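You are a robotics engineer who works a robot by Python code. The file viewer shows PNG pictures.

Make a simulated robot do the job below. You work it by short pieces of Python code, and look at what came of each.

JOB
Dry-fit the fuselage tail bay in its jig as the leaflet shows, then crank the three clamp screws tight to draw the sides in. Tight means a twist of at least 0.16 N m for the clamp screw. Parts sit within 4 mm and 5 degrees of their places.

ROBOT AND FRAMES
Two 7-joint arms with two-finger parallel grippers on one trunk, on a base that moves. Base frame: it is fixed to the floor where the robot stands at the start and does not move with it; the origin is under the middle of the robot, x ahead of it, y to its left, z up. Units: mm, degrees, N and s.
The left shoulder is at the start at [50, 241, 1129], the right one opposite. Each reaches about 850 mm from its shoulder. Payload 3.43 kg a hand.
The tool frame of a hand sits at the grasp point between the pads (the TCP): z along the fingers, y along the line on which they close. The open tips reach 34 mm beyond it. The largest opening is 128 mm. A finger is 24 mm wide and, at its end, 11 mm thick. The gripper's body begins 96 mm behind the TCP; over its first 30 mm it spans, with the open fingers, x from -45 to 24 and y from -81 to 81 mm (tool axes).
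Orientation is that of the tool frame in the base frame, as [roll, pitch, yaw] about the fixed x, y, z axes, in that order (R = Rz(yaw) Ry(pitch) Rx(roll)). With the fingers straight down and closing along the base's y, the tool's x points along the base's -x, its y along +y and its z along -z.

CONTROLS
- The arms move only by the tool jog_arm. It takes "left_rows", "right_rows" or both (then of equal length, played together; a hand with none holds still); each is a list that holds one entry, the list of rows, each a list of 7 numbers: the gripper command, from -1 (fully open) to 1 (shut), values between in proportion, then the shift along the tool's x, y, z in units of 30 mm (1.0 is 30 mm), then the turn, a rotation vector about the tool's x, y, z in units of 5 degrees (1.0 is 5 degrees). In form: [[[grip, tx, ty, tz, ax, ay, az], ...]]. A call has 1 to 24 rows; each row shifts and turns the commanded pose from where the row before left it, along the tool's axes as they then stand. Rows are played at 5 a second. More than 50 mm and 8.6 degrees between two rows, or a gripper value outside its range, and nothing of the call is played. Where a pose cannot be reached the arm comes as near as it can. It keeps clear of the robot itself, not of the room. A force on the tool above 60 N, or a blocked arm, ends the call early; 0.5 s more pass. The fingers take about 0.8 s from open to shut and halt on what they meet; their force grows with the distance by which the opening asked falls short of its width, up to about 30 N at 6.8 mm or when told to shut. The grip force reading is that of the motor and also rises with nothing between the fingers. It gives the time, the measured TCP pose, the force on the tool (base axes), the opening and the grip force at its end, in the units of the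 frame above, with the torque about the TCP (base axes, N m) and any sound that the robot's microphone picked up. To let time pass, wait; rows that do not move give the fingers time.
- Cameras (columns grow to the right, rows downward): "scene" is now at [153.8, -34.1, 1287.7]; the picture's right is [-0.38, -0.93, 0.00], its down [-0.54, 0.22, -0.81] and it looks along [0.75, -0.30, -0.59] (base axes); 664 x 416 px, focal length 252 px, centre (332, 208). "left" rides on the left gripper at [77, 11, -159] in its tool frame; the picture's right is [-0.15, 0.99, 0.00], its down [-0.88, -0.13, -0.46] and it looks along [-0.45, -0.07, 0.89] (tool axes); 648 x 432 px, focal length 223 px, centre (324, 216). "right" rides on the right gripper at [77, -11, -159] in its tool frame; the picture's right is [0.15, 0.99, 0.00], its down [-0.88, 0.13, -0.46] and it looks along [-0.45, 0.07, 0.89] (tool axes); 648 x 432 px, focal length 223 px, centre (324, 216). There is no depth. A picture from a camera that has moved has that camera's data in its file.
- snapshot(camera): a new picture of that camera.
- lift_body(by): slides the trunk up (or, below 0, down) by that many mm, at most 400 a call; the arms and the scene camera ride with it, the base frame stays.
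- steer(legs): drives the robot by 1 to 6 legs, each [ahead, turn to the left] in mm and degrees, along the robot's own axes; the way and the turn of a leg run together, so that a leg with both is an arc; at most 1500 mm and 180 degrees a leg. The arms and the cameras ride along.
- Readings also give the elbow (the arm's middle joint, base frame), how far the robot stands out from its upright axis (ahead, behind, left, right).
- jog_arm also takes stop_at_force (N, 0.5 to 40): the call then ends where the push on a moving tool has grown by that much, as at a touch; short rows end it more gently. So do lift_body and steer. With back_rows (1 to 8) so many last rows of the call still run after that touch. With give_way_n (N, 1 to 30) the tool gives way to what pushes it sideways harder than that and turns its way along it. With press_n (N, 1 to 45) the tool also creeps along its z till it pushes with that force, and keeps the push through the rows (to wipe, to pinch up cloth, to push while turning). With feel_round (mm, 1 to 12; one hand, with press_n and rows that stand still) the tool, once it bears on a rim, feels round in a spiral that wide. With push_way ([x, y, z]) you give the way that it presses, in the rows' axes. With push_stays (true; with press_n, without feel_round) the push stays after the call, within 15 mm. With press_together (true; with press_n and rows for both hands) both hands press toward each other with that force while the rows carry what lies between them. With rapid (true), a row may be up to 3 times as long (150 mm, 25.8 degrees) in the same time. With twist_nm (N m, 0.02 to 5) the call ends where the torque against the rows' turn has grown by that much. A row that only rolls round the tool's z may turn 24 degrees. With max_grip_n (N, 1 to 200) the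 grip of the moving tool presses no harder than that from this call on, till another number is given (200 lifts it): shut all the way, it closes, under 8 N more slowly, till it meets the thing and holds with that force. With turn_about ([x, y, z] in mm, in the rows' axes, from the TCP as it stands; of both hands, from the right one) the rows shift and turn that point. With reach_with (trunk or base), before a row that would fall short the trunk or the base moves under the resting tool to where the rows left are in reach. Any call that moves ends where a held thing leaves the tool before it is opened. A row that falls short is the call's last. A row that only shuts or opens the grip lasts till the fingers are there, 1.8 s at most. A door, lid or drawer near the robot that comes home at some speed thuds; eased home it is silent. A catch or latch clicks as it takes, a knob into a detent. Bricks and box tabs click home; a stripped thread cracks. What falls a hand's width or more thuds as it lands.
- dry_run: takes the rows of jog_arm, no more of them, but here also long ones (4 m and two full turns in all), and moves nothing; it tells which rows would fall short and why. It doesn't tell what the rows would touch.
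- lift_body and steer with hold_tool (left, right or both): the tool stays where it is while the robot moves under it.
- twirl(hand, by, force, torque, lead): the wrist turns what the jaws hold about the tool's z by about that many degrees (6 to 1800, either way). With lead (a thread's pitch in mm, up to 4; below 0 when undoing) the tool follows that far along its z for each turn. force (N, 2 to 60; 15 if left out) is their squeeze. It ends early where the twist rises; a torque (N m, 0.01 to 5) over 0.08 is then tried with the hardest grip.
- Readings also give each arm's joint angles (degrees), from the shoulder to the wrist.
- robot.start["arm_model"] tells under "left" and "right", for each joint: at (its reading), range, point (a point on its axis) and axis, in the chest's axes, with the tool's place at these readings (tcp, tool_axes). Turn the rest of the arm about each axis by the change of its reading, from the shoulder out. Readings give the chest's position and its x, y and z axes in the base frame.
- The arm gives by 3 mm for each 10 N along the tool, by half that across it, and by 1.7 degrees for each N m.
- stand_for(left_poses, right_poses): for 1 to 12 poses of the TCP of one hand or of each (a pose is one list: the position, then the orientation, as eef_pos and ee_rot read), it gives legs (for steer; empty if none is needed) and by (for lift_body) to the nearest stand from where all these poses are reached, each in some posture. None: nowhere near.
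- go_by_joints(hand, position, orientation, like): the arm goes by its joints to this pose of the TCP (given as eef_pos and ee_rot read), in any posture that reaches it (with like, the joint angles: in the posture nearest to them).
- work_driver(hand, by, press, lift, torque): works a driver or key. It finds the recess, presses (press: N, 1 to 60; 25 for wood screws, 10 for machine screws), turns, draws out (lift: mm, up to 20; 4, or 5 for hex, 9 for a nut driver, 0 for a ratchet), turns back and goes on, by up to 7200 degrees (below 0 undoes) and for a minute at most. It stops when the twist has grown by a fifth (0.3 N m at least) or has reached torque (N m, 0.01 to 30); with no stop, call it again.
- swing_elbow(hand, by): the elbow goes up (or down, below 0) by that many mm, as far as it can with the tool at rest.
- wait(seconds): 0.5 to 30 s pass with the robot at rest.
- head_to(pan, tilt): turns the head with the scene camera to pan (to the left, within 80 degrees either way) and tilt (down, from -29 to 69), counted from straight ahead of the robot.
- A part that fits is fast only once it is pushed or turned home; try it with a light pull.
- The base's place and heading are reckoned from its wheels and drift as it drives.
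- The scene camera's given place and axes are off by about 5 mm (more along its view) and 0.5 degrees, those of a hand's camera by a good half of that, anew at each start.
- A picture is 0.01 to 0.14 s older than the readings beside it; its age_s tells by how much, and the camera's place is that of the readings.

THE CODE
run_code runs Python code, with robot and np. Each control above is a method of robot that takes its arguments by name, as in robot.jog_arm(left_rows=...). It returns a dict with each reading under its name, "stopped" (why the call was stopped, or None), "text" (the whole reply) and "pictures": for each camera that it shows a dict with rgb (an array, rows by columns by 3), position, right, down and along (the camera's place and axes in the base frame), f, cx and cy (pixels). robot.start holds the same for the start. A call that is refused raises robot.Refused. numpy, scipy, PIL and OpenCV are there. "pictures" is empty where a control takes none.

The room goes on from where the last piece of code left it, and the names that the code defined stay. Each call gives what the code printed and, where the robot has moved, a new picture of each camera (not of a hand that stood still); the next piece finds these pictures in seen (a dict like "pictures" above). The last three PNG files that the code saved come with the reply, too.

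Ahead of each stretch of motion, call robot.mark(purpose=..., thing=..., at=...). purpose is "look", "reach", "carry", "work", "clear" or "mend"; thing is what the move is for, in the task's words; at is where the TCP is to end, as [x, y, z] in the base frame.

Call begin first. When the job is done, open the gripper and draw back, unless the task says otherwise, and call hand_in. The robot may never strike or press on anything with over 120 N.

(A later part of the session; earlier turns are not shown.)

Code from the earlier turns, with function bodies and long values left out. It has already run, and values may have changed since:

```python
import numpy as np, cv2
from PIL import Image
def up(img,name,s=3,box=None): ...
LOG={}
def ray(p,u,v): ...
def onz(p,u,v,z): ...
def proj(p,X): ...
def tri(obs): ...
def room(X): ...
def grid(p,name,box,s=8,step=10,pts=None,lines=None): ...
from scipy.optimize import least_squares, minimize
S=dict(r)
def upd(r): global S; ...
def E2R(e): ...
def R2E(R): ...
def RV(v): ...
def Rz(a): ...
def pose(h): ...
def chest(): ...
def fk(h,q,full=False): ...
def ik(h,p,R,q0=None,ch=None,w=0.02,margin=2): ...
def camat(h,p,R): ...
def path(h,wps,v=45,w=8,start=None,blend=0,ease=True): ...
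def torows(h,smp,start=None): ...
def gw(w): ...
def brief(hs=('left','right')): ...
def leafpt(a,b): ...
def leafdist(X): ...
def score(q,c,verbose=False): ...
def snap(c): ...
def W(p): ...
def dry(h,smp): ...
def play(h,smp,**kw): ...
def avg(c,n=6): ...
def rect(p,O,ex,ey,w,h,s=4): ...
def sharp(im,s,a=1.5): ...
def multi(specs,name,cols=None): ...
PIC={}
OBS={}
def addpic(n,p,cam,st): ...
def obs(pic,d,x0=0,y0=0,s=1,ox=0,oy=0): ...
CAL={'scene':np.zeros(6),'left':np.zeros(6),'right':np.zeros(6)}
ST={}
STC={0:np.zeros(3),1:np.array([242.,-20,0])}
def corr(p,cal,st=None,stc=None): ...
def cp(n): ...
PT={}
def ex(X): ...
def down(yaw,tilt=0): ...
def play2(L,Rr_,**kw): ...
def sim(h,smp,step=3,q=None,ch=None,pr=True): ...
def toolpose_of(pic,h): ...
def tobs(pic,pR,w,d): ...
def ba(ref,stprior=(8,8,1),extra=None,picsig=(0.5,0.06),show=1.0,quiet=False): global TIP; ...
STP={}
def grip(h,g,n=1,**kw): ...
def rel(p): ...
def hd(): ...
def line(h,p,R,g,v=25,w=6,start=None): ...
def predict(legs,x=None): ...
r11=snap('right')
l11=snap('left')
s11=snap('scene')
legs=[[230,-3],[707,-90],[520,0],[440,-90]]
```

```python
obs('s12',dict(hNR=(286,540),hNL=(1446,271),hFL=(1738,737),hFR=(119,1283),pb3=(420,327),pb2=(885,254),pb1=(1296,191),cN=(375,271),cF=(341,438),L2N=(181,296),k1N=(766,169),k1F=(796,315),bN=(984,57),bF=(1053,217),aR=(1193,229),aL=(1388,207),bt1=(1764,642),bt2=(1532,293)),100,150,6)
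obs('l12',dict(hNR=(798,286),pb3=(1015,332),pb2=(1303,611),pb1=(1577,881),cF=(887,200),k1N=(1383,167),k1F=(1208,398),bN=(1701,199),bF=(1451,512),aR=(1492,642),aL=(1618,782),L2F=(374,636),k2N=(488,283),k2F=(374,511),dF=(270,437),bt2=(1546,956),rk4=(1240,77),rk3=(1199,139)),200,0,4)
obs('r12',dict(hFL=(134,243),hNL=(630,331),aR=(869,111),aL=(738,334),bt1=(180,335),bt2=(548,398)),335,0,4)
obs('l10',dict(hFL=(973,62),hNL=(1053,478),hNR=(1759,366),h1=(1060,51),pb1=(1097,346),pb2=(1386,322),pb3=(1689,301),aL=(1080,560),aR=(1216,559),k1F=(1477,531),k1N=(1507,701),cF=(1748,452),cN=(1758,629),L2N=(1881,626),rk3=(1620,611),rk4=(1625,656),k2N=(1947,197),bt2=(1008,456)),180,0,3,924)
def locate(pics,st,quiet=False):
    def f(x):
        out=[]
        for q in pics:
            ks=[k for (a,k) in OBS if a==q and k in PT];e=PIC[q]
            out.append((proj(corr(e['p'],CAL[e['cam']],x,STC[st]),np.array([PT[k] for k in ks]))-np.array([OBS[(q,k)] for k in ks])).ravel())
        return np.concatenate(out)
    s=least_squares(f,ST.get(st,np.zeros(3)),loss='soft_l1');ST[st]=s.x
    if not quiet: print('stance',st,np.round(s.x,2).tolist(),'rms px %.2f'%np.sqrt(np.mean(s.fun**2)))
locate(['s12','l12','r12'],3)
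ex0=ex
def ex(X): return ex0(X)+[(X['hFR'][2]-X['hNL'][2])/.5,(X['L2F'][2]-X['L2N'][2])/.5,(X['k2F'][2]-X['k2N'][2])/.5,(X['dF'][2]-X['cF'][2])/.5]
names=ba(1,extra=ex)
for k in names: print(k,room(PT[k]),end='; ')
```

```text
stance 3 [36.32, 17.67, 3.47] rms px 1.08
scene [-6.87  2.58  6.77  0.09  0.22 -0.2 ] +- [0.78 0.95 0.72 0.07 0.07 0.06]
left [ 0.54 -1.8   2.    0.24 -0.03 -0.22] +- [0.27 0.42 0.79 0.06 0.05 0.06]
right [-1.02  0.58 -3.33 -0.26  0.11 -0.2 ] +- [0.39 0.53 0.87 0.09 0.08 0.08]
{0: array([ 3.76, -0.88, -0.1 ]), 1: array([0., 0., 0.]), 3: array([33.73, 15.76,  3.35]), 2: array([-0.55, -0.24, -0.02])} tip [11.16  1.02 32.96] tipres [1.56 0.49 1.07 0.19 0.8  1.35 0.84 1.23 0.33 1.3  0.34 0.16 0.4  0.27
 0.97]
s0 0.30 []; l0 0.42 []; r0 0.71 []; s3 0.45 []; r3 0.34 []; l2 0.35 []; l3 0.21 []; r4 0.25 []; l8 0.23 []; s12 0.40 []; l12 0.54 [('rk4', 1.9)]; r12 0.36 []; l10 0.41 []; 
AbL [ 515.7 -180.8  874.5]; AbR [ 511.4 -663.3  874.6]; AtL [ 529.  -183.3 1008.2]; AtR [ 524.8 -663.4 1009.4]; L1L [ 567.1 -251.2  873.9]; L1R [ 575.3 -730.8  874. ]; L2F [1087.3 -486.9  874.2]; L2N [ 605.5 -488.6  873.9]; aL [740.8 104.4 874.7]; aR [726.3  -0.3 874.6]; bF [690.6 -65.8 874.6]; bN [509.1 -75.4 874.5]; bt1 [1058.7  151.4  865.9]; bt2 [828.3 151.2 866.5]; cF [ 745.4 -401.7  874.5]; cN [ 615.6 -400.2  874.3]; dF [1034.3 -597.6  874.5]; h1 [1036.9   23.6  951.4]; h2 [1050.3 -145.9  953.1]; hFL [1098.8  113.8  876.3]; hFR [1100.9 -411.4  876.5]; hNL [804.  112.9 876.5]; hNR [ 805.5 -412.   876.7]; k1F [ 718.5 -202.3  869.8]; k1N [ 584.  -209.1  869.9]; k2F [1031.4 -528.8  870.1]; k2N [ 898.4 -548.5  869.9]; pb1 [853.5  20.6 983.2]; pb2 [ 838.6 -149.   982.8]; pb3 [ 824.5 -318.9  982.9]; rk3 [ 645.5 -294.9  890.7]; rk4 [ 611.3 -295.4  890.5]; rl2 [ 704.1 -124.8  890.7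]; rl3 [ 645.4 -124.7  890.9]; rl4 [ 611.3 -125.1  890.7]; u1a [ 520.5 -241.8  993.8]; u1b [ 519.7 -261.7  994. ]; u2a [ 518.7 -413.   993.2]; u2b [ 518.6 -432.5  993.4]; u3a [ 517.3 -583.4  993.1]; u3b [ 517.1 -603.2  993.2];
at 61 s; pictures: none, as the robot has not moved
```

```python
del OBS[('l12','rk4')]
obs('s12',dict(gbo3=(618,478),gbi3=(622,545),gbo1=(1213,371),gbi1=(1238,431),gfi3=(618,867),gfo3=(603,955),gfi1=(1311,609),gfo1=(1343,666),eb3=(297,563),eb1=(1481,346),ef1=(1595,537),c4a=(315,781),c4b=(401,759),c3a=(732,668),c3b=(808,650),c2a=(1117,565),c2b=(1182,547),c1b=(1500,461),pf3=(347,942),pf2=(980,714),pf1=(1479,533)),100,150,6)
obs('l12',dict(gbo3=(973,482),gbi3=(925,536),gbo1=(1315,808),gbi1=(1263,858),gfi3=(743,763),gfo3=(702,812),gfi1=(1129,1010),eb3=(786,341),ef3=(540,675),eb1=(1451,984),c4a=(682,535),c4b=(722,566),c3a=(888,695),c3b=(927,726),c2a=(1098,860),c2b=(1137,891),c1a=(1294,1014),c1b=(1332,1044),pf3=(642,818),pf2=(948,1012)),200,0,4)
obs('s3',dict(gbo3=(858,394),gbi3=(830,363),gbo1=(382,486),gbi1=(375,450),gfi1=(341,329),gfo1=(324,286),gfi3=(729,215),gfo3=(713,181),ef1=(121,358),ef3=(874,152),eb3=(1043,338),c1b=(161,439),c2b=(426,377),c2a=(472,365),c3a=(717,308),pf1=(213,171),pf2=(504,105),pf3=(753,46)),195,135,5)
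obs('l10',dict(gbo3=(1571,349),gbi3=(1562,303),gbo1=(1209,375),gbi1=(1202,329),gfi1=(1178,174),gfo1=(1161,115),gfi3=(1537,70),ef1=(1008,186),eb1=(1043,366),eb3=(1744,313),c1b=(1054,280),c1a=(1090,273),c2b=(1245,245),c3b=(1454,207),c3a=(1493,201),c4b=(1661,171),c4a=(1702,163)),180,0,3,924)
obs('r12',dict(ef1=(314,239),eb1=(530,278),c1a=(449,163),c1b=(428,226)),335,0,4)
obs('r4',dict(eb3=(884,703),c4b=(1268,597),c4a=(1200,692)),360,10,5)
names=ba(1,extra=ex)
def setJ():
    global JO,JR
    JO=np.mean([PT[k] for k in('hNL','hNR','hFL','hFR')],0);ZB=JO[2];JO=JO*[1,1,0]
    dv=PT['hNL']-PT['hNR']+PT['hFL']-PT['hFR'];JR=Rz(np.degrees(np.arctan2(dv[1],dv[0]))-90);return ZB
ZB=setJ();print(ZB,R2E(JR))
def J(X): return JR.T@(np.asarray(X,float)-JO)
for k in names:
    if k[0] in 'ghep' or k[:2] in('c1','c2','c3','c4','bt','cN','cF','bN','bF','aL','aR','L2','k1','k2','dF'): print(k,J(PT[k]),end='; ')
def jc(n):
    c=cp(n);return dict(c,position=J(c['position']),right=JR.T@c['right'],down=JR.T@c['down'],along=JR.T@c['along'])
```

```text
scene [-6.54  2.21  6.93  0.05  0.2  -0.16] +- [0.72 0.88 0.69 0.07 0.07 0.06]
left [ 0.5  -1.9   1.93  0.22 -0.02 -0.23] +- [0.26 0.41 0.77 0.06 0.05 0.06]
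right [-0.95  0.59 -3.36 -0.25  0.09 -0.19] +- [0.38 0.52 0.86 0.09 0.08 0.07]
{0: array([ 3.56, -0.8 , -0.09]), 1: array([0., 0., 0.]), 3: array([34.11, 16.47,  3.4 ]), 2: array([-0.7 , -0.44,  0.  ])} tip [11.17  1.06 33.06] tipres [1.57 0.51 1.05 0.19 0.81 1.34 0.83 1.22 0.34 1.34 0.35 0.15 0.39 0.28
 1.02]
s0 0.29 []; l0 0.45 []; r0 0.74 []; s3 0.42 []; r3 0.34 []; l2 0.35 []; l3 0.21 []; r4 0.26 []; l8 0.23 []; s12 0.35 []; l12 0.38 []; r12 0.33 []; l10 0.37 []; 
876.2932544649211 [ 0.   0.  -8.6]
L2F [ 134.2 -338.4  873.7]; L2N [-348.1 -338.4  873.5]; aL [-210.7  254.4  874.7]; aR [-225.5  149.7  874.6]; bF [-261.4   84.3  874.4]; bN [-443.    75.4  874.3]; bt1 [107.6 300.2 865.7]; bt2 [-123.1  300.9  866.6]; c1a [ -9.8 204.2 881.7]; c1b [ -9.7 232.4 881.2]; c2a [-10.3  61.8 880.5]; c2b [ -9.9  89.1 881.3]; c3a [-10.4 -88.9 881.2]; c3b [ -9.7 -61.3 881.7]; c4a [ -10.3 -232.   881.4]; c4b [ -10.2 -204.3  881.5]; cF [-207.7 -251.8  874.2]; cN [-337.7 -249.9  874.1]; dF [  80.6 -448.9  874. ]; eb1 [-70.7 248.7 891.1]; eb3 [-114.7 -247.5  892.3]; ef1 [ 52.9 248.2 891.3]; ef3 [  95.9 -248.1  891.4]; gbi1 [-62.8 128.  885.7]; gbi3 [ -85.9 -127.8  885.2]; gbo1 [-96.8 127.3 891.8]; gbo3 [-119.2 -127.8  891.2]; gfi1 [ 43.3 128.  885.5]; gfi3 [  66.  -128.1  885. ]; gfo1 [ 77.9 130.5 892.7]; gfo3 [ 101.3 -130.7  891.1]; h1 [ 84.7 172.5 951.8]; h2 [ 97.9   2.8 953. ]; hFL [147.4 262.6 876.2]; hFR [ 147.6 -262.9  876.3]; hNL [-147.4  262.7  876.3]; hNR [-147.6 -262.4  876.5]; k1F [-234.   -52.3  869.5]; k1N [-368.7  -58.7  869.6]; k2F [  78.1 -380.1  869.5]; k2N [ -55.  -399.3  869.5]; pb1 [-98.3 170.2 983.3]; pb2 [-113.6    0.6  982.7]; pb3 [-128.3 -169.2  982.8]; pf1 [ 96.9 174.  972. ]; pf2 [110.8   3.3 971.7]; pf3 [ 125.8 -167.4  972.5];
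at 61 s; pictures: none, as the robot has not moved
```

```python
a5=np.radians(5.0);UC=-10.0
def sidef(s):  # s=-1 back, +1 front : columns t (to small end), n (outward), z
    return np.array([[-s*np.sin(a5),np.cos(a5),0],[s*np.cos(a5),np.sin(a5),0],[0,0,1]]).T
def SJ(s,t,n,z): return np.array([UC,0,ZB])+sidef(s)@np.array([t,n,z],float)
def toS(s,X): return sidef(s).T@(np.asarray(X)-[UC,0,ZB])
for k in names:
    if k[:2] in('gb','eb','pb'): print(k,toS(-1,J(PT[k])),end='; ')
    if k[:2] in('gf','ef','pf','h1','h2'): print(k,toS(1,J(PT[k])),end='; ')
def box(f,a,b,c):
    V=np.array([f(x,y,z) for x in a for y in b for z in c]);return V
BE=[(0,1),(2,3),(4,5),(6,7),(0,2),(1,3),(4,6),(5,7),(0,4),(1,5),(2,6),(3,7)]
BF={(0,1,2,3),(4,5,6,7),(0,1,4,5),(2,3,6,7),(0,2,4,6),(1,3,5,7)}
def visedges(V,cam):
    c=V.mean(0);E=[]
    vis=[F for F in BF if (V[list(F)].mean(0)-c)@(cam['position']-V[list(F)].mean(0))>0]
    return [(V[a],V[b]) for a,b in BE if any(a in F and b in F for F in vis)]
def ov(cam,boxes): return [e for V in boxes for e in visedges(V,cam) if min((e[0]-cam['position'])@cam['along'],(e[1]-cam['position'])@cam['along'])>20]
def jig():
    B=[]
    for s in(-1,1):
        f=lambda t,n,z,s=s:SJ(s,t,n,z)
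        for t in(-133.5,122.5):
            B.append(box(f,(t-18,t+18),(59.3,69.3),(0,9)))
            B.append(box(f,(t-18,t+18),(91,104) if s<0 else (92.5,105.5),(0,16)))
        for t in(-256,241.5): B.append(box(f,(t-6,t+6),(74,92),(0,16)))
        for t in(-178.5,-8,162.5):
            B.append(box(f,(t-15,t+15),(89,117),(0,107)) if s<0 else box(f,(t-18,t+18),(109,132),(0,96)))
    for v in(-218.2,-75.3,75.3,218.2):
        for s in(-1,1): B.append(box(lambda u,v,z:np.array([UC+u,v,ZB+z]),(-18,18),(v+s*9.5,v+s*18),(0,5)))
    return B
def ovl(n,boxes,bx,s,pts=None):
    c=jc(n) if isinstance(n,str) else n;return (c,bx,s,dict(lines=ov(c,boxes),pts=pts))
B=jig()
multi([ovl('s12',B,(140,195,240,295),9),ovl('s12',B,(275,175,375,280),9),ovl('s12',B,(135,280,225,350),9),ovl('r4',B,(510,25,648,170),5)],'a.png',2)
```

```text
eb1 [242.4  82.1  14.8]; eb3 [-255.7   82.7   16. ]; ef1 [241.8  84.3  15. ]; ef3 [-256.4   83.9   15.1]; gbi1 [122.9  63.8   9.4]; gbi3 [-133.9   64.5    8.9]; gbo1 [119.2  97.6  15.5]; gbo3 [-136.8   97.7   15. ]; gfi1 [122.9  64.2   9.2]; gfi3 [-134.3   64.5    8.7]; gfo1 [122.4  99.   16.4]; gfo3 [-139.9   99.5   14.8]; h1 [163.6 109.4  75.5]; h2 [ -6.6 107.7  76.8]; pb1 [161.9 102.8 107. ]; pb2 [ -8.4 103.3 106.4]; pb3 [-178.9  103.1  106.5]; pf1 [164.1 121.7  95.7]; pf2 [ -7.2 120.6  95.4]; pf3 [-178.6  120.7   96.2];
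at 61 s; pictures: a.png
```

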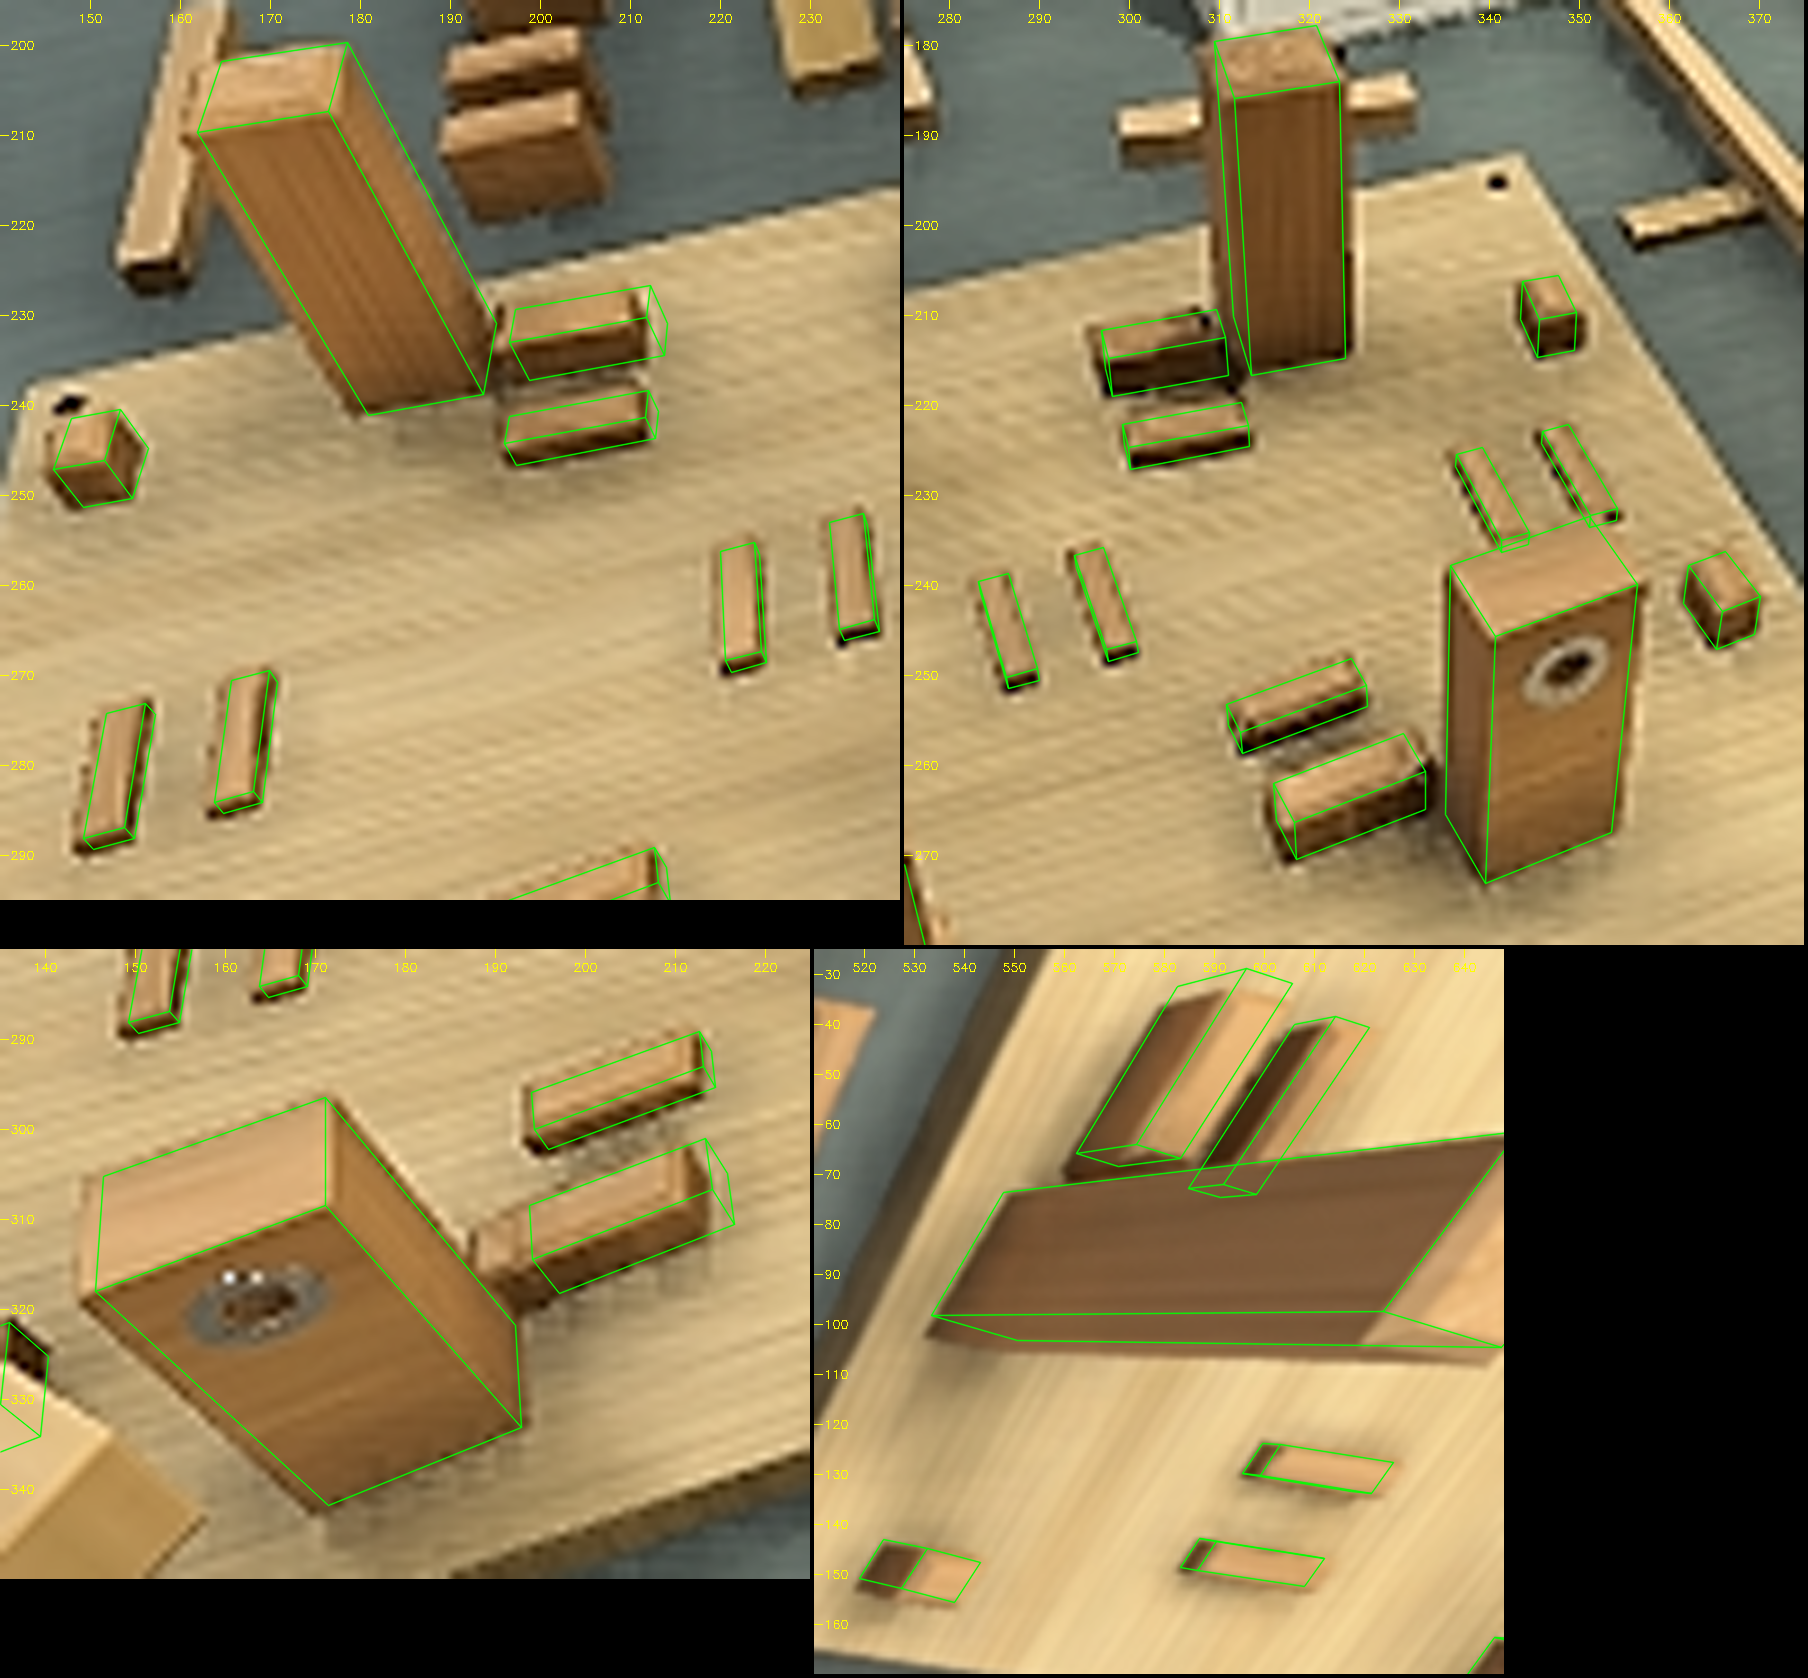

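```python
CUR=3
def BJ(st=None):
    st=CUR if st is None else st
    Q=Rz(ST[st][2]);t=STC[st]-Q@STC[st]+[ST[st][0],ST[st][1],0]
    return JR.T@Q,JR.T@(t-JO)
def toJ(X): A,t=BJ();return A@np.asarray(X,float)+t
def frJ(X): A,t=BJ();return A.T@(np.asarray(X,float)-t)
def RfrJ(R): return BJ()[0].T@R
def poseJ(h): p,R=pose(h);return toJ(p),BJ()[0]@R
def standJ():
    c,C=chest();C=BJ()[0]@C;return toJ(c),np.degrees(np.arctan2(C[1,0],C[0,0]))
print(standJ(),poseJ('left')[0],R2E(poseJ('left')[1]))
def topview(n,z,U0,U1,V0,V1,s,step=50):
    c=jc(n) if isinstance(n,str) else n
    im=rect(c,[U0,V0,z],[0,1,0],[1,0,0],V1-V0,U1-U0,s).copy()
    for v in range((V0//step+1)*step,V1,step):
        x=int((v-V0)*s);cv2.line(im,(x,0),(x,10),(255,255,0),1);cv2.putText(im,str(v),(x-15,24),0,0.42,(255,255,0),1)
    for u in range((U0//step+1)*step,U1,step):
        y=int((u-U0)*s);cv2.line(im,(0,y),(10,y),(255,255,0),1);cv2.putText(im,str(u),(12,y+4),0,0.42,(255,255,0),1)
    return im
def hcat(ims,name):
    h=max(i.shape[0] for i in ims);Image.fromarray(np.hstack([np.pad(i,((0,h-i.shape[0]),(0,4),(0,0))) for i in ims])).save(name)
hcat([topview('l10',880,-280,280,270,620,1.8),topview('s12',880,-280,280,270,620,1.8),topview('s3',880,-280,280,270,620,1.8)],'a.png')
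grid(LOG['s7'],'b.png',(195,105,335,225),9)
grid(LOG['l10'],'c.png',(470,0,648,215),6)
```

```text
(array([ 561.3,    0.4, 1221. ]), np.float64(179.69265204458813)) [ 153.1 -215.9 1214.3] [ 179.7  -20.1 -135.2]
at 61 s; pictures: a.png, b.png, c.png
```

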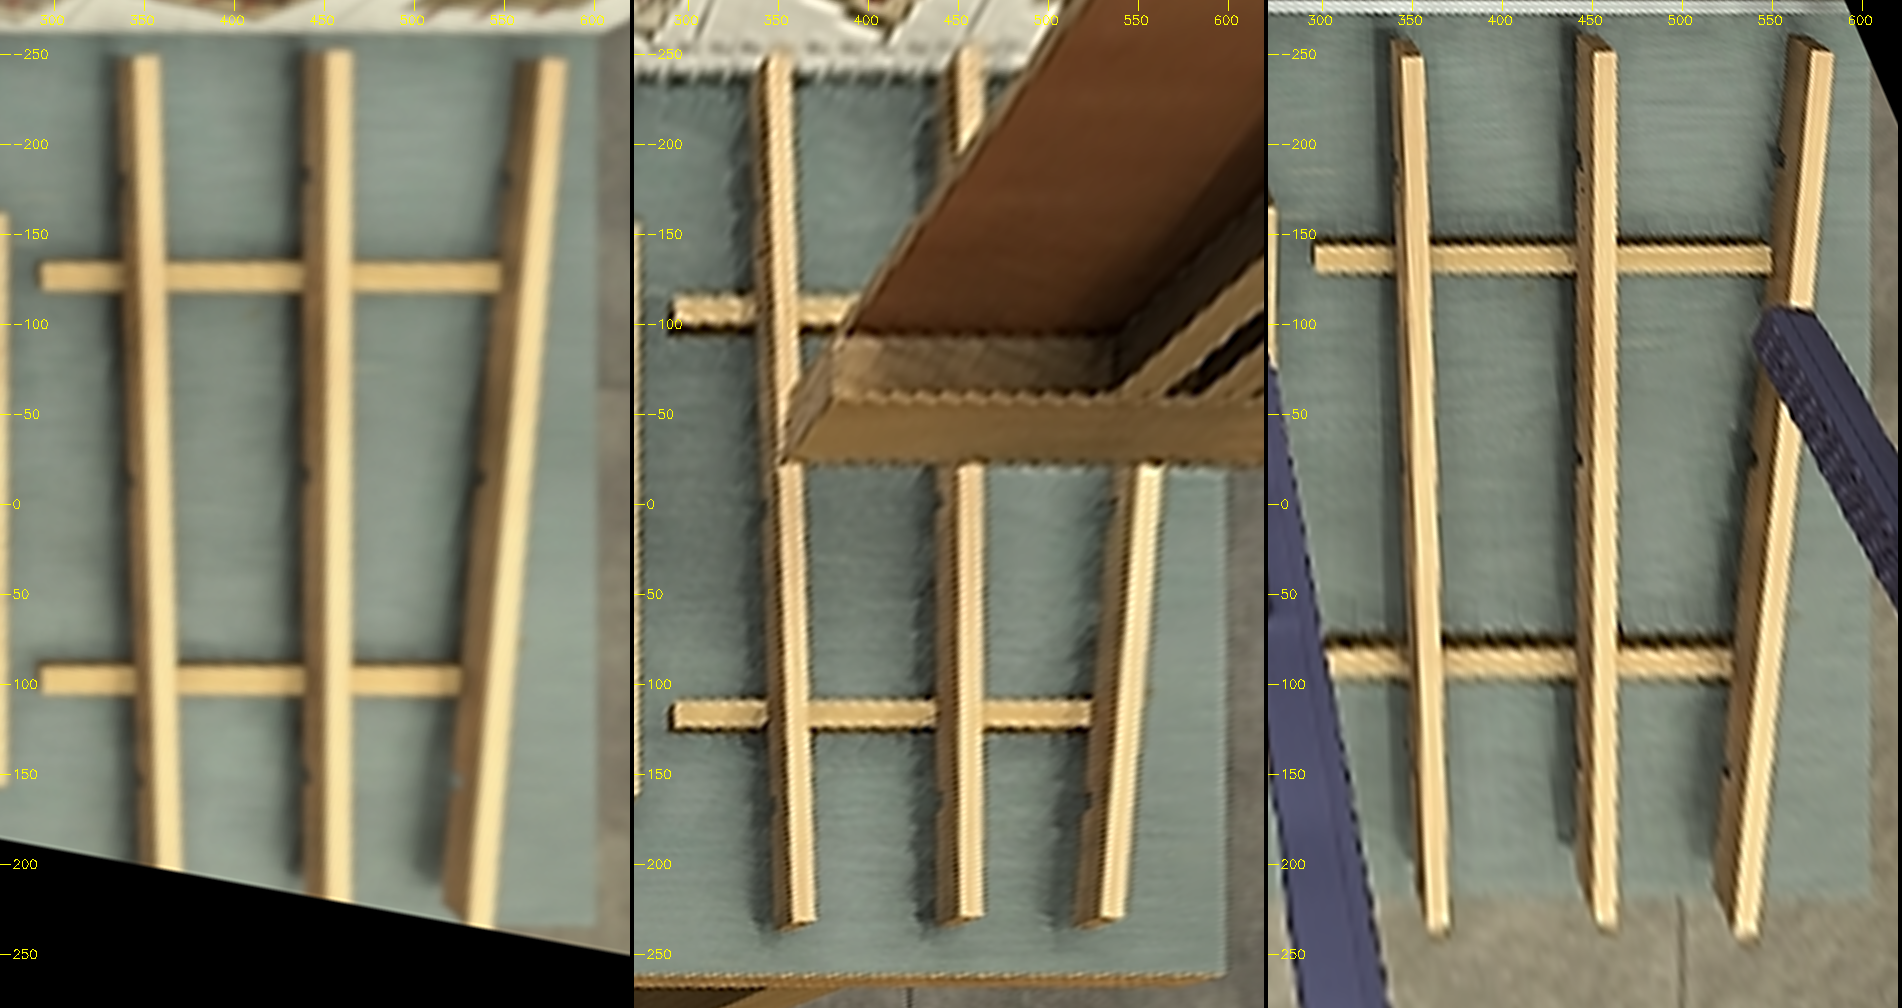

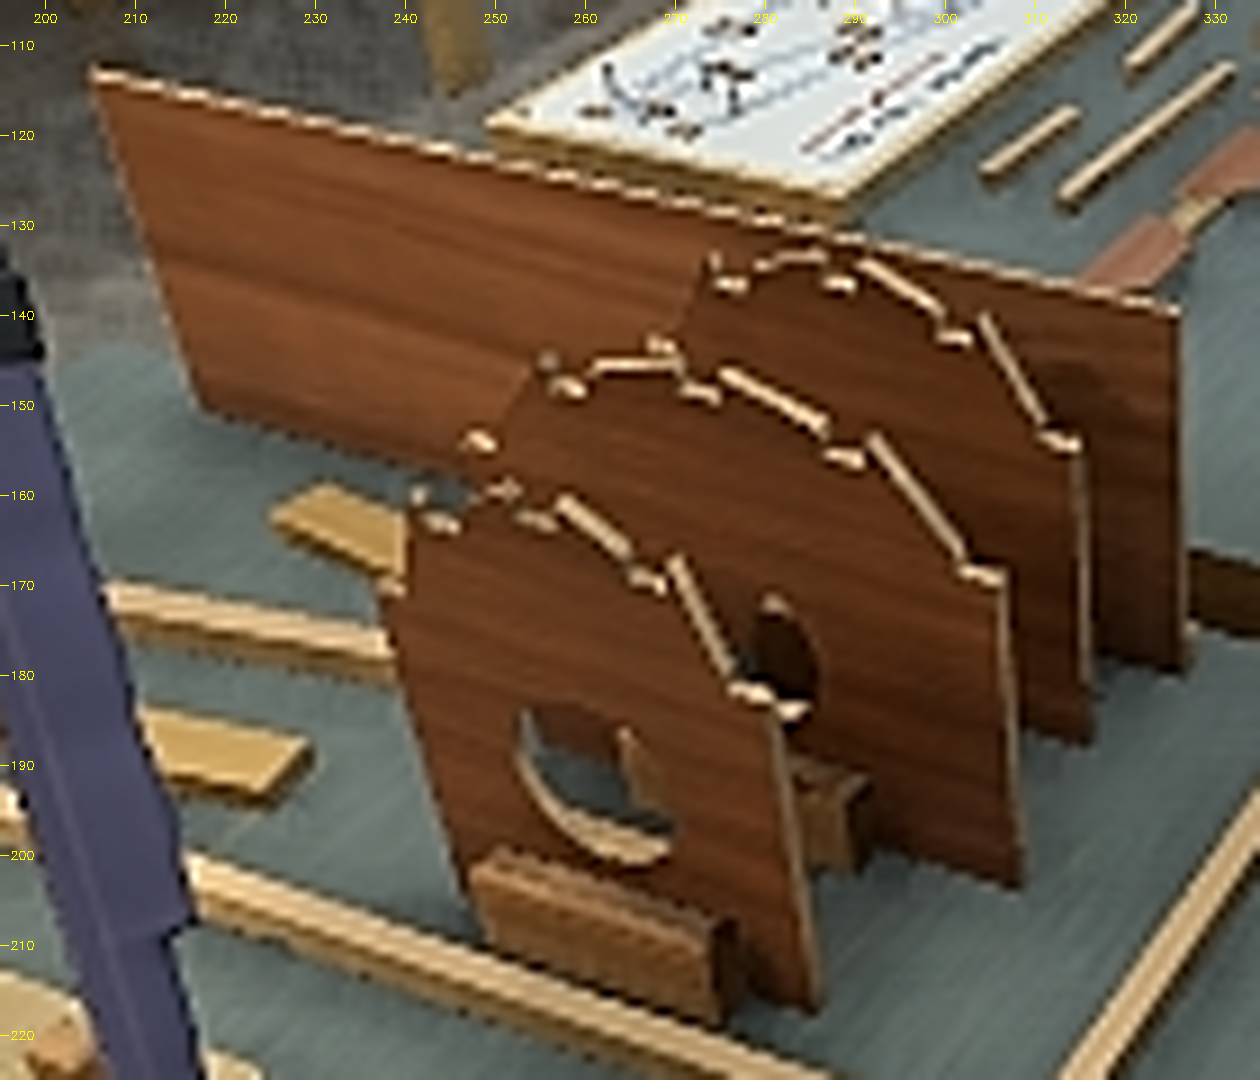

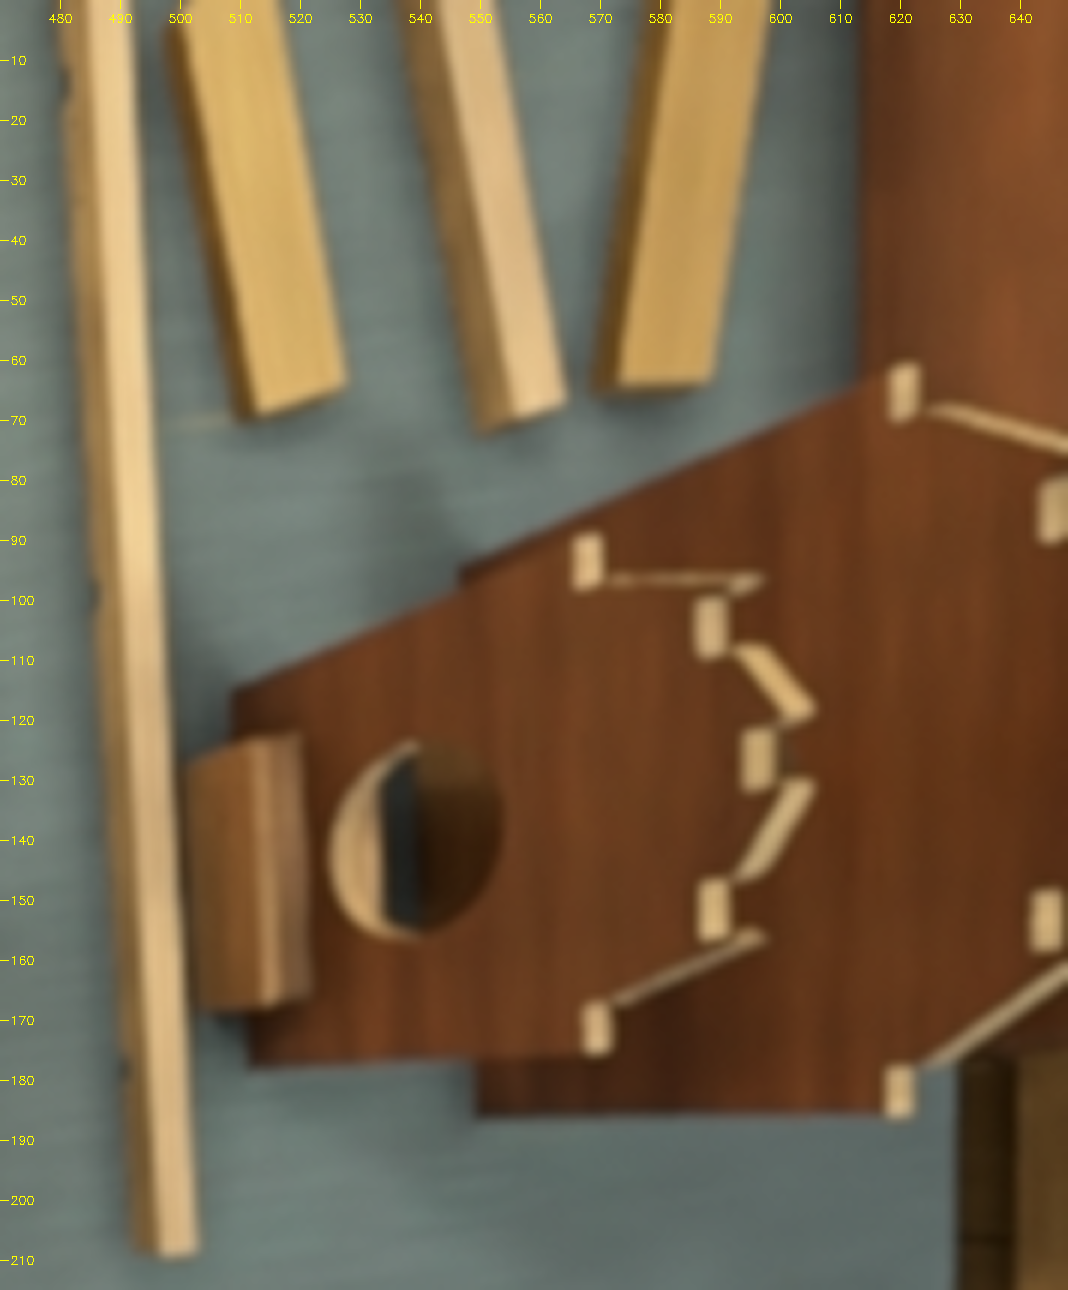

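```python
obs('s7',dict(FaSN=(752,692),FaNN=(648,579),FaC=(537,518),FaNF=(443,523),FaSF=(392,586),FaBN=(815,1010),FbSN=(982,574),FbNN=(846,457),FbC=(701,392),FbNF=(568,386),FbSF=(480,440),FbBN=(1020,886),FcSN=(1060,440),FcNN=(954,336),FcC=(841,283),FcNF=(731,284),FcSF=(661,346),BtF=(92,70),BtN=(1179,311)),195,105,9)
obs('l10',dict(FaSN=(597,1028),FaNN=(714,909),FaC=(758,760),FaNF=(710,628),FaSF=(588,562),FaBN=(248,1068),FbSN=(900,1091),FbNN=(1046,921),FbSF=(904,392),FbNF=(1054,511),FbBN=(477,1117)),470,0,6)
obs('s0',dict(FaSN=(975,582),FaNN=(933,447),FaC=(868,371),FaNF=(788,361),FaSF=(708,417),FbSN=(1275,598),FbNN=(1197,440),FbC=(1086,349),FbNF=(967,325),FcSN=(1452,548),FcNN=(1395,408),FcC=(1297,330),FcNF=(1184,314),BtF=(716,66),BtN=(1690,476)),370,100,9)
obs('r4',dict(FaSN=(311,1181),FaNN=(472,1263),FaC=(632,1304),FaNF=(738,1294),FaSF=(755,1232)),360,10,5)
obs('l12',dict(BtF=(143,69)))
obs('r4',dict(BtF=(626,379)))
obs('l2',dict(BtN=(26,210)))
def triJ(k):
    X,e=tri([(cp(q),*OBS[(q,k)]) for q in PIC if (q,k) in OBS]);return J(X),np.round(e,1)
for k in sorted({k for _,k in OBS if k[0] in 'FB'}):
    if sum((q,k) in OBS for q in PIC)>1: print(k,*triJ(k))
def chJ(U,V,hdg,z=1221): return (np.array([U,V,z],float),Rz(hdg))
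def reach(h,p,R,ch,q0=None):
    best=None
    for q in ([q0] if q0 is not None else [])+([[130,25,-115,85,-50,70,0],[100,50,-110,80,-50,70,60],[60,70,-60,80,-60,60,-60]] if h=='left' else [[20,120,-20,90,-60,75,0],[60,60,-60,90,-70,70,-60]]):
        q,e,pts=ik(h,p,R,q,ch=ch)
        if best is None or e<best[1]-0.01: best=(q,e,pts)
        if e<0.3: break
    return best
for st in (chJ(448,-10,135),chJ(445,-30,137),chJ(440,-20,140)):
    print(st[0],R2E(st[1])[2])
    for n,p,R in (('Lset',[22,320,904],down(180,20)),('Bpick',[-50,-580,1003],down(0)),('Bpick',[-50,-580,1003],down(180)),('Bplace',[-96,-32,1019],down(85)),('a',[-218,202,897],down(81,0)),('a2',[-218,202,897],down(81,15)),('b',[-285,83,897],down(183,15)),('c',[-235,-251,897],down(180,0)),('d',[30,-460,897],down(190,0)),('c1',[25,218,913],down(180,0)),('c4',[30,-218,913],down(180,0))):
        q,e,pts=reach('left',p,R,st);print('  ',n,round(e,1),q,'elb',pts[3])
```

```text
BtF [ 165.1 -591.8 1009.4] [1.8 0.8 0.8 0.5]
BtN [-313.6 -592.4 1008.5] [0.5 0.3 0.3]
FaBN [-284.8 -378.4  858.6] [1.2 1.2]
FaC [-216.6 -378.6 1023.3] [0.6 1.  0.7 0.8]
FaNF [-181.4 -378.7 1013.1] [0.3 1.4 0.5 0.9]
FaNN [-251.1 -379.2 1012.6] [0.9 1.4 0.8 0.8]
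FaSF [-153.4 -378.8  983.3] [1.2 1.3 0.7 0.6]
FaSN [-279.6 -381.3  981.3] [0.8 1.3 0.2 1.1]
FbBN [-315.1 -459.3  858.1] [1.1 1.1]
FbC [-219.  -455.4 1024.5] [0.7 0.7]
FbNF [-167.2 -457.  1013.7] [0.1 0.4 0.3]
FbNN [-267.1 -457.6 1013.1] [0.4 0.7 0.5]
FbSF [-124.  -458.3  983.5] [0.4 0.4]
FbSN [-309.7 -460.7  981.4] [0.2 0.5 0.7]
FcC [-218.7 -535.7 1023.9] [0.5 0.5]
FcNF [-172.3 -539.4 1012.5] [0. 0.]
FcNN [-259.1 -537.9 1013.1] [0. 0.]
FcSN [-294.2 -541.2  981.8] [0.3 0.3]
[ 448.  -10. 1221.] 135.0
   Lset 0.0 [ 113.    -8.  -145.    79.4  -67.9   52.   116.8] elb [  77.4   96.6 1325.4]
   Bpick 61.7 [  71.4  140.6  -91.8   91.   -90.    73.8 -170. ] elb [ 243.9 -447.5 1292.6]
   Bpick 0.0 [ 80.  135.4 -90.   69.5 -80.9  86.  -21.2] elb [ 222.  -453.1 1256.9]
   Bplace 0.0 [ 130.3   81.3 -127.2  115.8  -83.7   90.1  -17.4] elb [ -12.3 -320.7 1252.4]
   a 0.0 [  93.8   25.  -127.1   42.5  -60.1   69.7  -43.1] elb [ -43.9  -24.1 1227.9]
   a2 0.0 [  94.5   37.3 -122.5   55.5  -57.4   57.2  -46.4] elb [ -62.9  -86.8 1230.3]
   b 0.0 [ 107.2   41.1 -145.    67.6  -73.4   50.7   67.9] elb [ -62.2 -116.9 1276.5]
   c 0.0 [ 110.4   96.  -124.1   78.9  -89.4   76.1   28.5] elb [  30.6 -372.2 1204.9]
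   d 0.0 [  63.4  145.  -110.9  108.3  -76.9   49.7    9.3] elb [ 261.5 -437.8 1323.5]
   c1 0.0 [ 119.    15.  -145.    98.3  -58.5   45.1  100.7] elb [   0.7   -1.2 1353.3]
   c4 0.7 [  55.7  127.6  -91.   142.  -100.3   56.4   62.3] elb [ 161.  -428.9 1318.1]
[ 445.  -30. 1221.] 137.0
   Lset 0.0 [ 110.5  -13.3 -145.    70.6  -63.5   53.9  111.5] elb [  90.9   82.9 1310.3]
   Bpick 51.7 [  74.2  138.5  -89.4   93.1  -90.1   78.2 -170. ] elb [ 247.8 -477.1 1280.8]
   Bpick 0.0 [ 83.3 135.1 -88.   76.8 -84.8  88.4 -15.3] elb [ 234.1 -481.8 1245.6]
   Bplace 0.0 [ 133.4   71.3 -134.2  113.2  -79.2   82.9  -15.9] elb [ -20.3 -321.  1288.5]
   a 0.1 [  89.6   15.6 -124.9   28.7  -58.7   73.7  -47.4] elb [ -23.7  -15.3 1207.4]
   a2 0.0 [  92.    29.8 -120.4   47.5  -56.1   59.4  -47.8] elb [ -54.1  -84.6 1220.5]
   b 0.0 [ 104.9   34.  -145.    62.2  -68.5   51.    66.3] elb [ -57.  -115.4 1272.8]
   c 0.0 [ 114.    90.5 -130.1   79.9  -87.3   74.1   32.1] elb [  20.2 -387.7 1214.3]
   d 0.0 [  69.8  145.  -108.5  113.2  -85.3   56.1   17. ] elb [ 280.4 -470.8 1299. ]
   c1 0.0 [ 117.8    8.2 -145.    91.8  -51.9   45.5   96.3] elb [  16.3   -5.1 1350.4]
   c4 3.9 [ 52.4 120.2 -84.5 142.  -99.9  59.   68.2] elb [ 133.8 -449.7 1307. ]
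[ 440.  -20. 1221.] 140.0
   Lset 0.0 [ 111.   -16.5 -145.    70.3  -62.    53.3  110.6] elb [  95.7   83.4 1311.2]
   Bpick 0.0 [ 50.8 131.8 -91.5  76.4 -55.4  67.8 157.2] elb [ 203.6 -455.5 1341.9]
   Bpick 0.0 [ 85.5 131.5 -87.1  76.4 -87.   90.2 -15.1] elb [ 234.5 -482.6 1236.8]
   Bplace 0.0 [ 133.5   66.9 -135.7  112.6  -77.1   79.9  -17. ] elb [ -15.5 -317.6 1303.3]
   a 0.1 [  88.9   11.8 -124.4   26.2  -58.6   74.4  -48.6] elb [ -18.6  -11.8 1203.6]
   a2 0.0 [  91.5   26.4 -119.8   46.1  -56.1   60.   -48.5] elb [ -50.7  -82.9 1218.4]
   b 0.0 [ 104.4   30.4 -145.    61.1  -66.9   50.7   65.2] elb [ -53.7 -112.7 1272.8]
   c 0.0 [ 116.5   85.9 -135.3   79.1  -84.4   71.9   31.6] elb [  18.8 -383.7 1224.4]
   d 0.0 [  80.7  144.6 -107.2  112.9  -91.7   66.3   17.5] elb [ 304.7 -476.  1254.1]
   c1 0.0 [ 118.2    4.7 -145.    91.4  -49.7   44.7   94.6] elb [  22.6   -2.8 1353.1]
   c4 2.4 [  52.8  117.4  -83.1  142.  -100.7   60.9   68.2] elb [ 139.3 -453.6 1298.5]
at 61 s; pictures: none, as the robot has not moved
```

```python
robot.mark(purpose="carry",thing="longeron",at=list(map(float,frJ([22,320,904]))))
upd(robot.steer(legs=[[115,0],[0,-43]]))
upd(robot.head_to(pan=42,tilt=55));brief()
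STC[4]=STC[3].copy();ST[4]=ST[3].copy();STP[4]=(60,60,4);CUR=4
print(standJ())
LOG['s13']=avg('scene');LOG['l13']=avg('left');LOG['r13']=avg('right',3)
addpic('s13',LOG['s13'],'scene',4);addpic('l13',LOG['l13'],'left',4)
```

```text
t 66.3 stopped: None base [1322.4, -367.8, 126.9] chest z 1222.0
  left [906.7, -173.7, 1214.0] [179.8, -20.1, 172.1] F [-0.5, -0.6, -0.9] T [0.0, -0.01, 0.0] w 11.1 30.0 
     q [148.6, 37.9, -117.9, 111.4, -64.3, 93.0, 105.9] elb [877.5, -461.8, 1437.0]
  right [1465.2, 162.3, 1313.0] [179.9, 0.1, -143.3] F [-0.5, -0.3, -1.6] T [0.05, -0.06, 0.02] w 3.8 30.1 
     q [4.1, 139.5, 10.1, 85.0, -40.3, 104.4, -85.3] elb [1647.3, -61.8, 1458.0]
(array([ 445.9,    1.6, 1222. ]), np.float64(138.91870062072482))
at 66 s; pictures: scene, right, left
```

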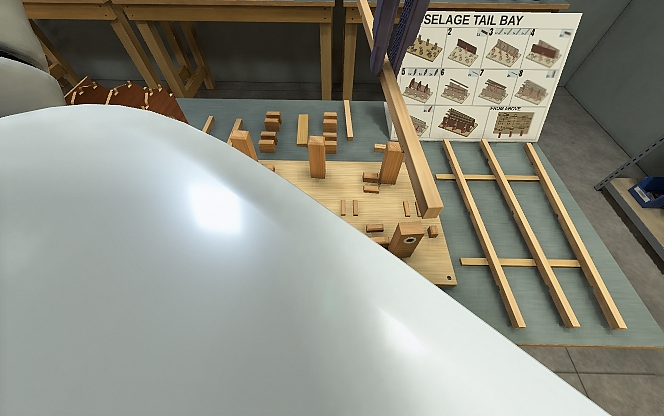

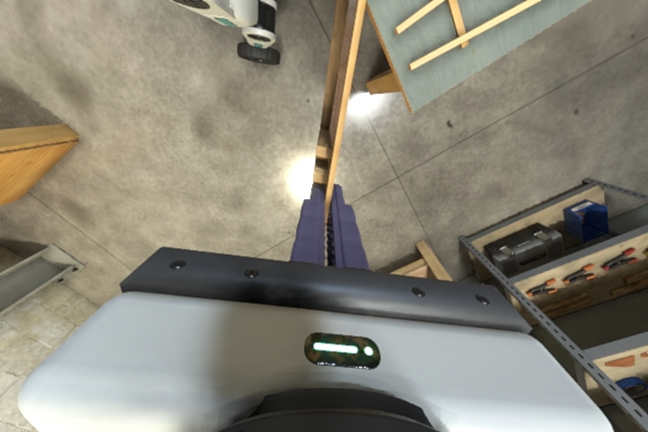

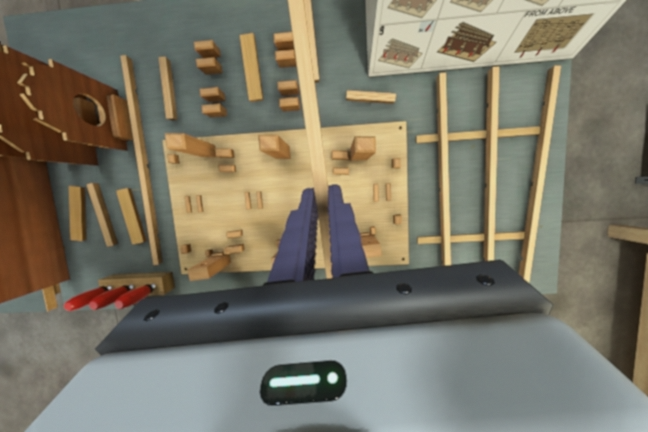

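```python
def Jinv(X): return JR@np.asarray(X,float)+JO
LM=['hNL','hNR','hFL','hFR','c1a','c1b','c2a','c2b','c3a','c3b','c4a','c4b','gbi1','gbi3','gfi1','gfi3','eb1','eb3','ef1','ef3','gbo1','gbo3','gfo1','gfo3','bt1','bt2','pb1','pb2','pb3','pf1','pf2','pf3','rk3','rk4','rl2','rl3','rl4']
LOOSE=['aL','aR','bN','bF','cN','cF','dF','k1N','k1F','k2N','k2F','L2N','L2F']
def patch(c,X,half,s=2):
    im=rect(c,np.asarray(X)+[-half+.5/s,-half+.5/s,0],[0,1,0],[1,0,0],2*half,2*half,s).astype(np.float32)
    return np.log(im+12)
def match(c,cr,X,half,srch,s=2):
    a=patch(c,X,half+srch,s);b=patch(cr,X,half,s)
    a=cv2.GaussianBlur(a,(0,0),1.2);b=cv2.GaussianBlur(b,(0,0),1.2)
    m=cv2.matchTemplate(a,b,cv2.TM_CCOEFF_NORMED);i,j=np.unravel_index(m.argmax(),m.shape)
    if min(i,j)==0 or i==m.shape[0]-1 or j==m.shape[1]-1: return None,0
    di=.5*(m[i-1,j]-m[i+1,j])/(m[i-1,j]-2*m[i,j]+m[i+1,j]);dj=.5*(m[i,j-1]-m[i,j+1])/(m[i,j-1]-2*m[i,j]+m[i,j+1])
    return np.array([(i+di)/s-srch,(j+dj)/s-srch,0]),float(m[i,j])
REFS=['l12','l10','r12','r4','l2','s12','s3','l8']
def automatch(n,keys=None,srch=6,thr=0.86,maxang=40):
    c=jc(n);H,Wd=c['rgb'].shape[:2];out={}
    for k in (keys or LM):
        X=J(PT[k])
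        if (X-c['position'])@c['along']<40: continue
        u,v=proj(c,X)
        if not(12<u<Wd-12 and 12<v<H-12): continue
        d=X-c['position'];d/=np.linalg.norm(d);best=[]
        for q in REFS:
            if q==n or (q,k) not in OBS: continue
            cr=jc(q);e=X-cr['position'];e/=np.linalg.norm(e);ang=np.degrees(np.arccos(min(1,d@e)))
            if ang>(80 if k[0]=='h' else maxang): continue
            o,dd=ray(cr,*OBS[(q,k)]);Xr=o+dd*(X[2]-o[2])/dd[2]
            crs=dict(cr,position=cr['position']+(X-Xr))
            sh,sc=match(c,crs,X,8 if k[0]=='h' else 22 if k[0] in 'cgpr' and k not in LOOSE else 14,srch)
            if sh is not None and sc>thr: best.append((sc-ang*.001,sh))
        if best:
            sc,sh=max(best,key=lambda x:x[0]);OBS[(n,k)]=tuple(proj(c,X+sh));out[k]=sh[:2]
    return out
o=automatch('l13',LM+LOOSE,srch=9);print(len(o),{k:np.round(v,1).tolist() for k,v in o.items()})
o=automatch('s13',LM+LOOSE,srch=9);print(len(o),{k:np.round(v,1).tolist() for k,v in o.items()})
locate(['l13'],4);locate(['s13'],4);locate(['l13','s13'],4)
grid(jc('l13'),'a.png',(60,0,600,300),3.5,lines=ov(jc('l13'),jig()))
```

```text
25 {'hNL': [0.6, 3.4], 'hFL': [0.6, 2.6], 'hFR': [-1.2, 1.1], 'c1b': [3.0, 1.9], 'c3a': [3.9, 2.4], 'c3b': [3.3, 3.0], 'c4a': [2.4, 1.5], 'c4b': [1.8, 1.6], 'gbi1': [2.5, 6.7], 'eb1': [5.1, 2.9], 'ef1': [3.5, 3.2], 'bt1': [2.3, 2.6], 'bt2': [0.1, 2.1], 'rk4': [-1.6, 1.3], 'aL': [-0.5, 2.5], 'aR': [0.0, 2.6], 'cN': [-0.9, 2.7], 'cF': [-1.1, 2.1], 'dF': [-1.4, 0.8], 'k1N': [-0.4, 3.0], 'k1F': [-0.4, 2.7], 'k2N': [-2.9, 0.4], 'k2F': [-1.4, -0.1], 'L2N': [-1.5, 2.0], 'L2F': [-0.7, -0.4]}
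16 {'hFL': [-2.2, 0.1], 'c2a': [-2.2, 0.2], 'c2b': [-2.3, 0.7], 'gbi1': [-3.5, 1.6], 'gfi1': [-4.1, 1.5], 'ef1': [-3.6, 0.1], 'gbo1': [-4.4, 0.7], 'bt1': [-3.3, 0.2], 'pb3': [-2.6, 2.0], 'aR': [-3.9, 1.6], 'bN': [1.6, 0.4], 'bF': [-4.6, -0.8], 'cN': [-2.7, -0.1], 'k1N': [-3.7, 0.9], 'k1F': [-2.3, 0.9], 'L2N': [-2.9, -0.4]}
stance 4 [33.67, 16.76, 3.62] rms px 0.69
stance 4 [36.98, 15.08, 3.38] rms px 0.31
stance 4 [34.63, 15.89, 3.5] rms px 0.82
at 66 s; pictures: a.png
```

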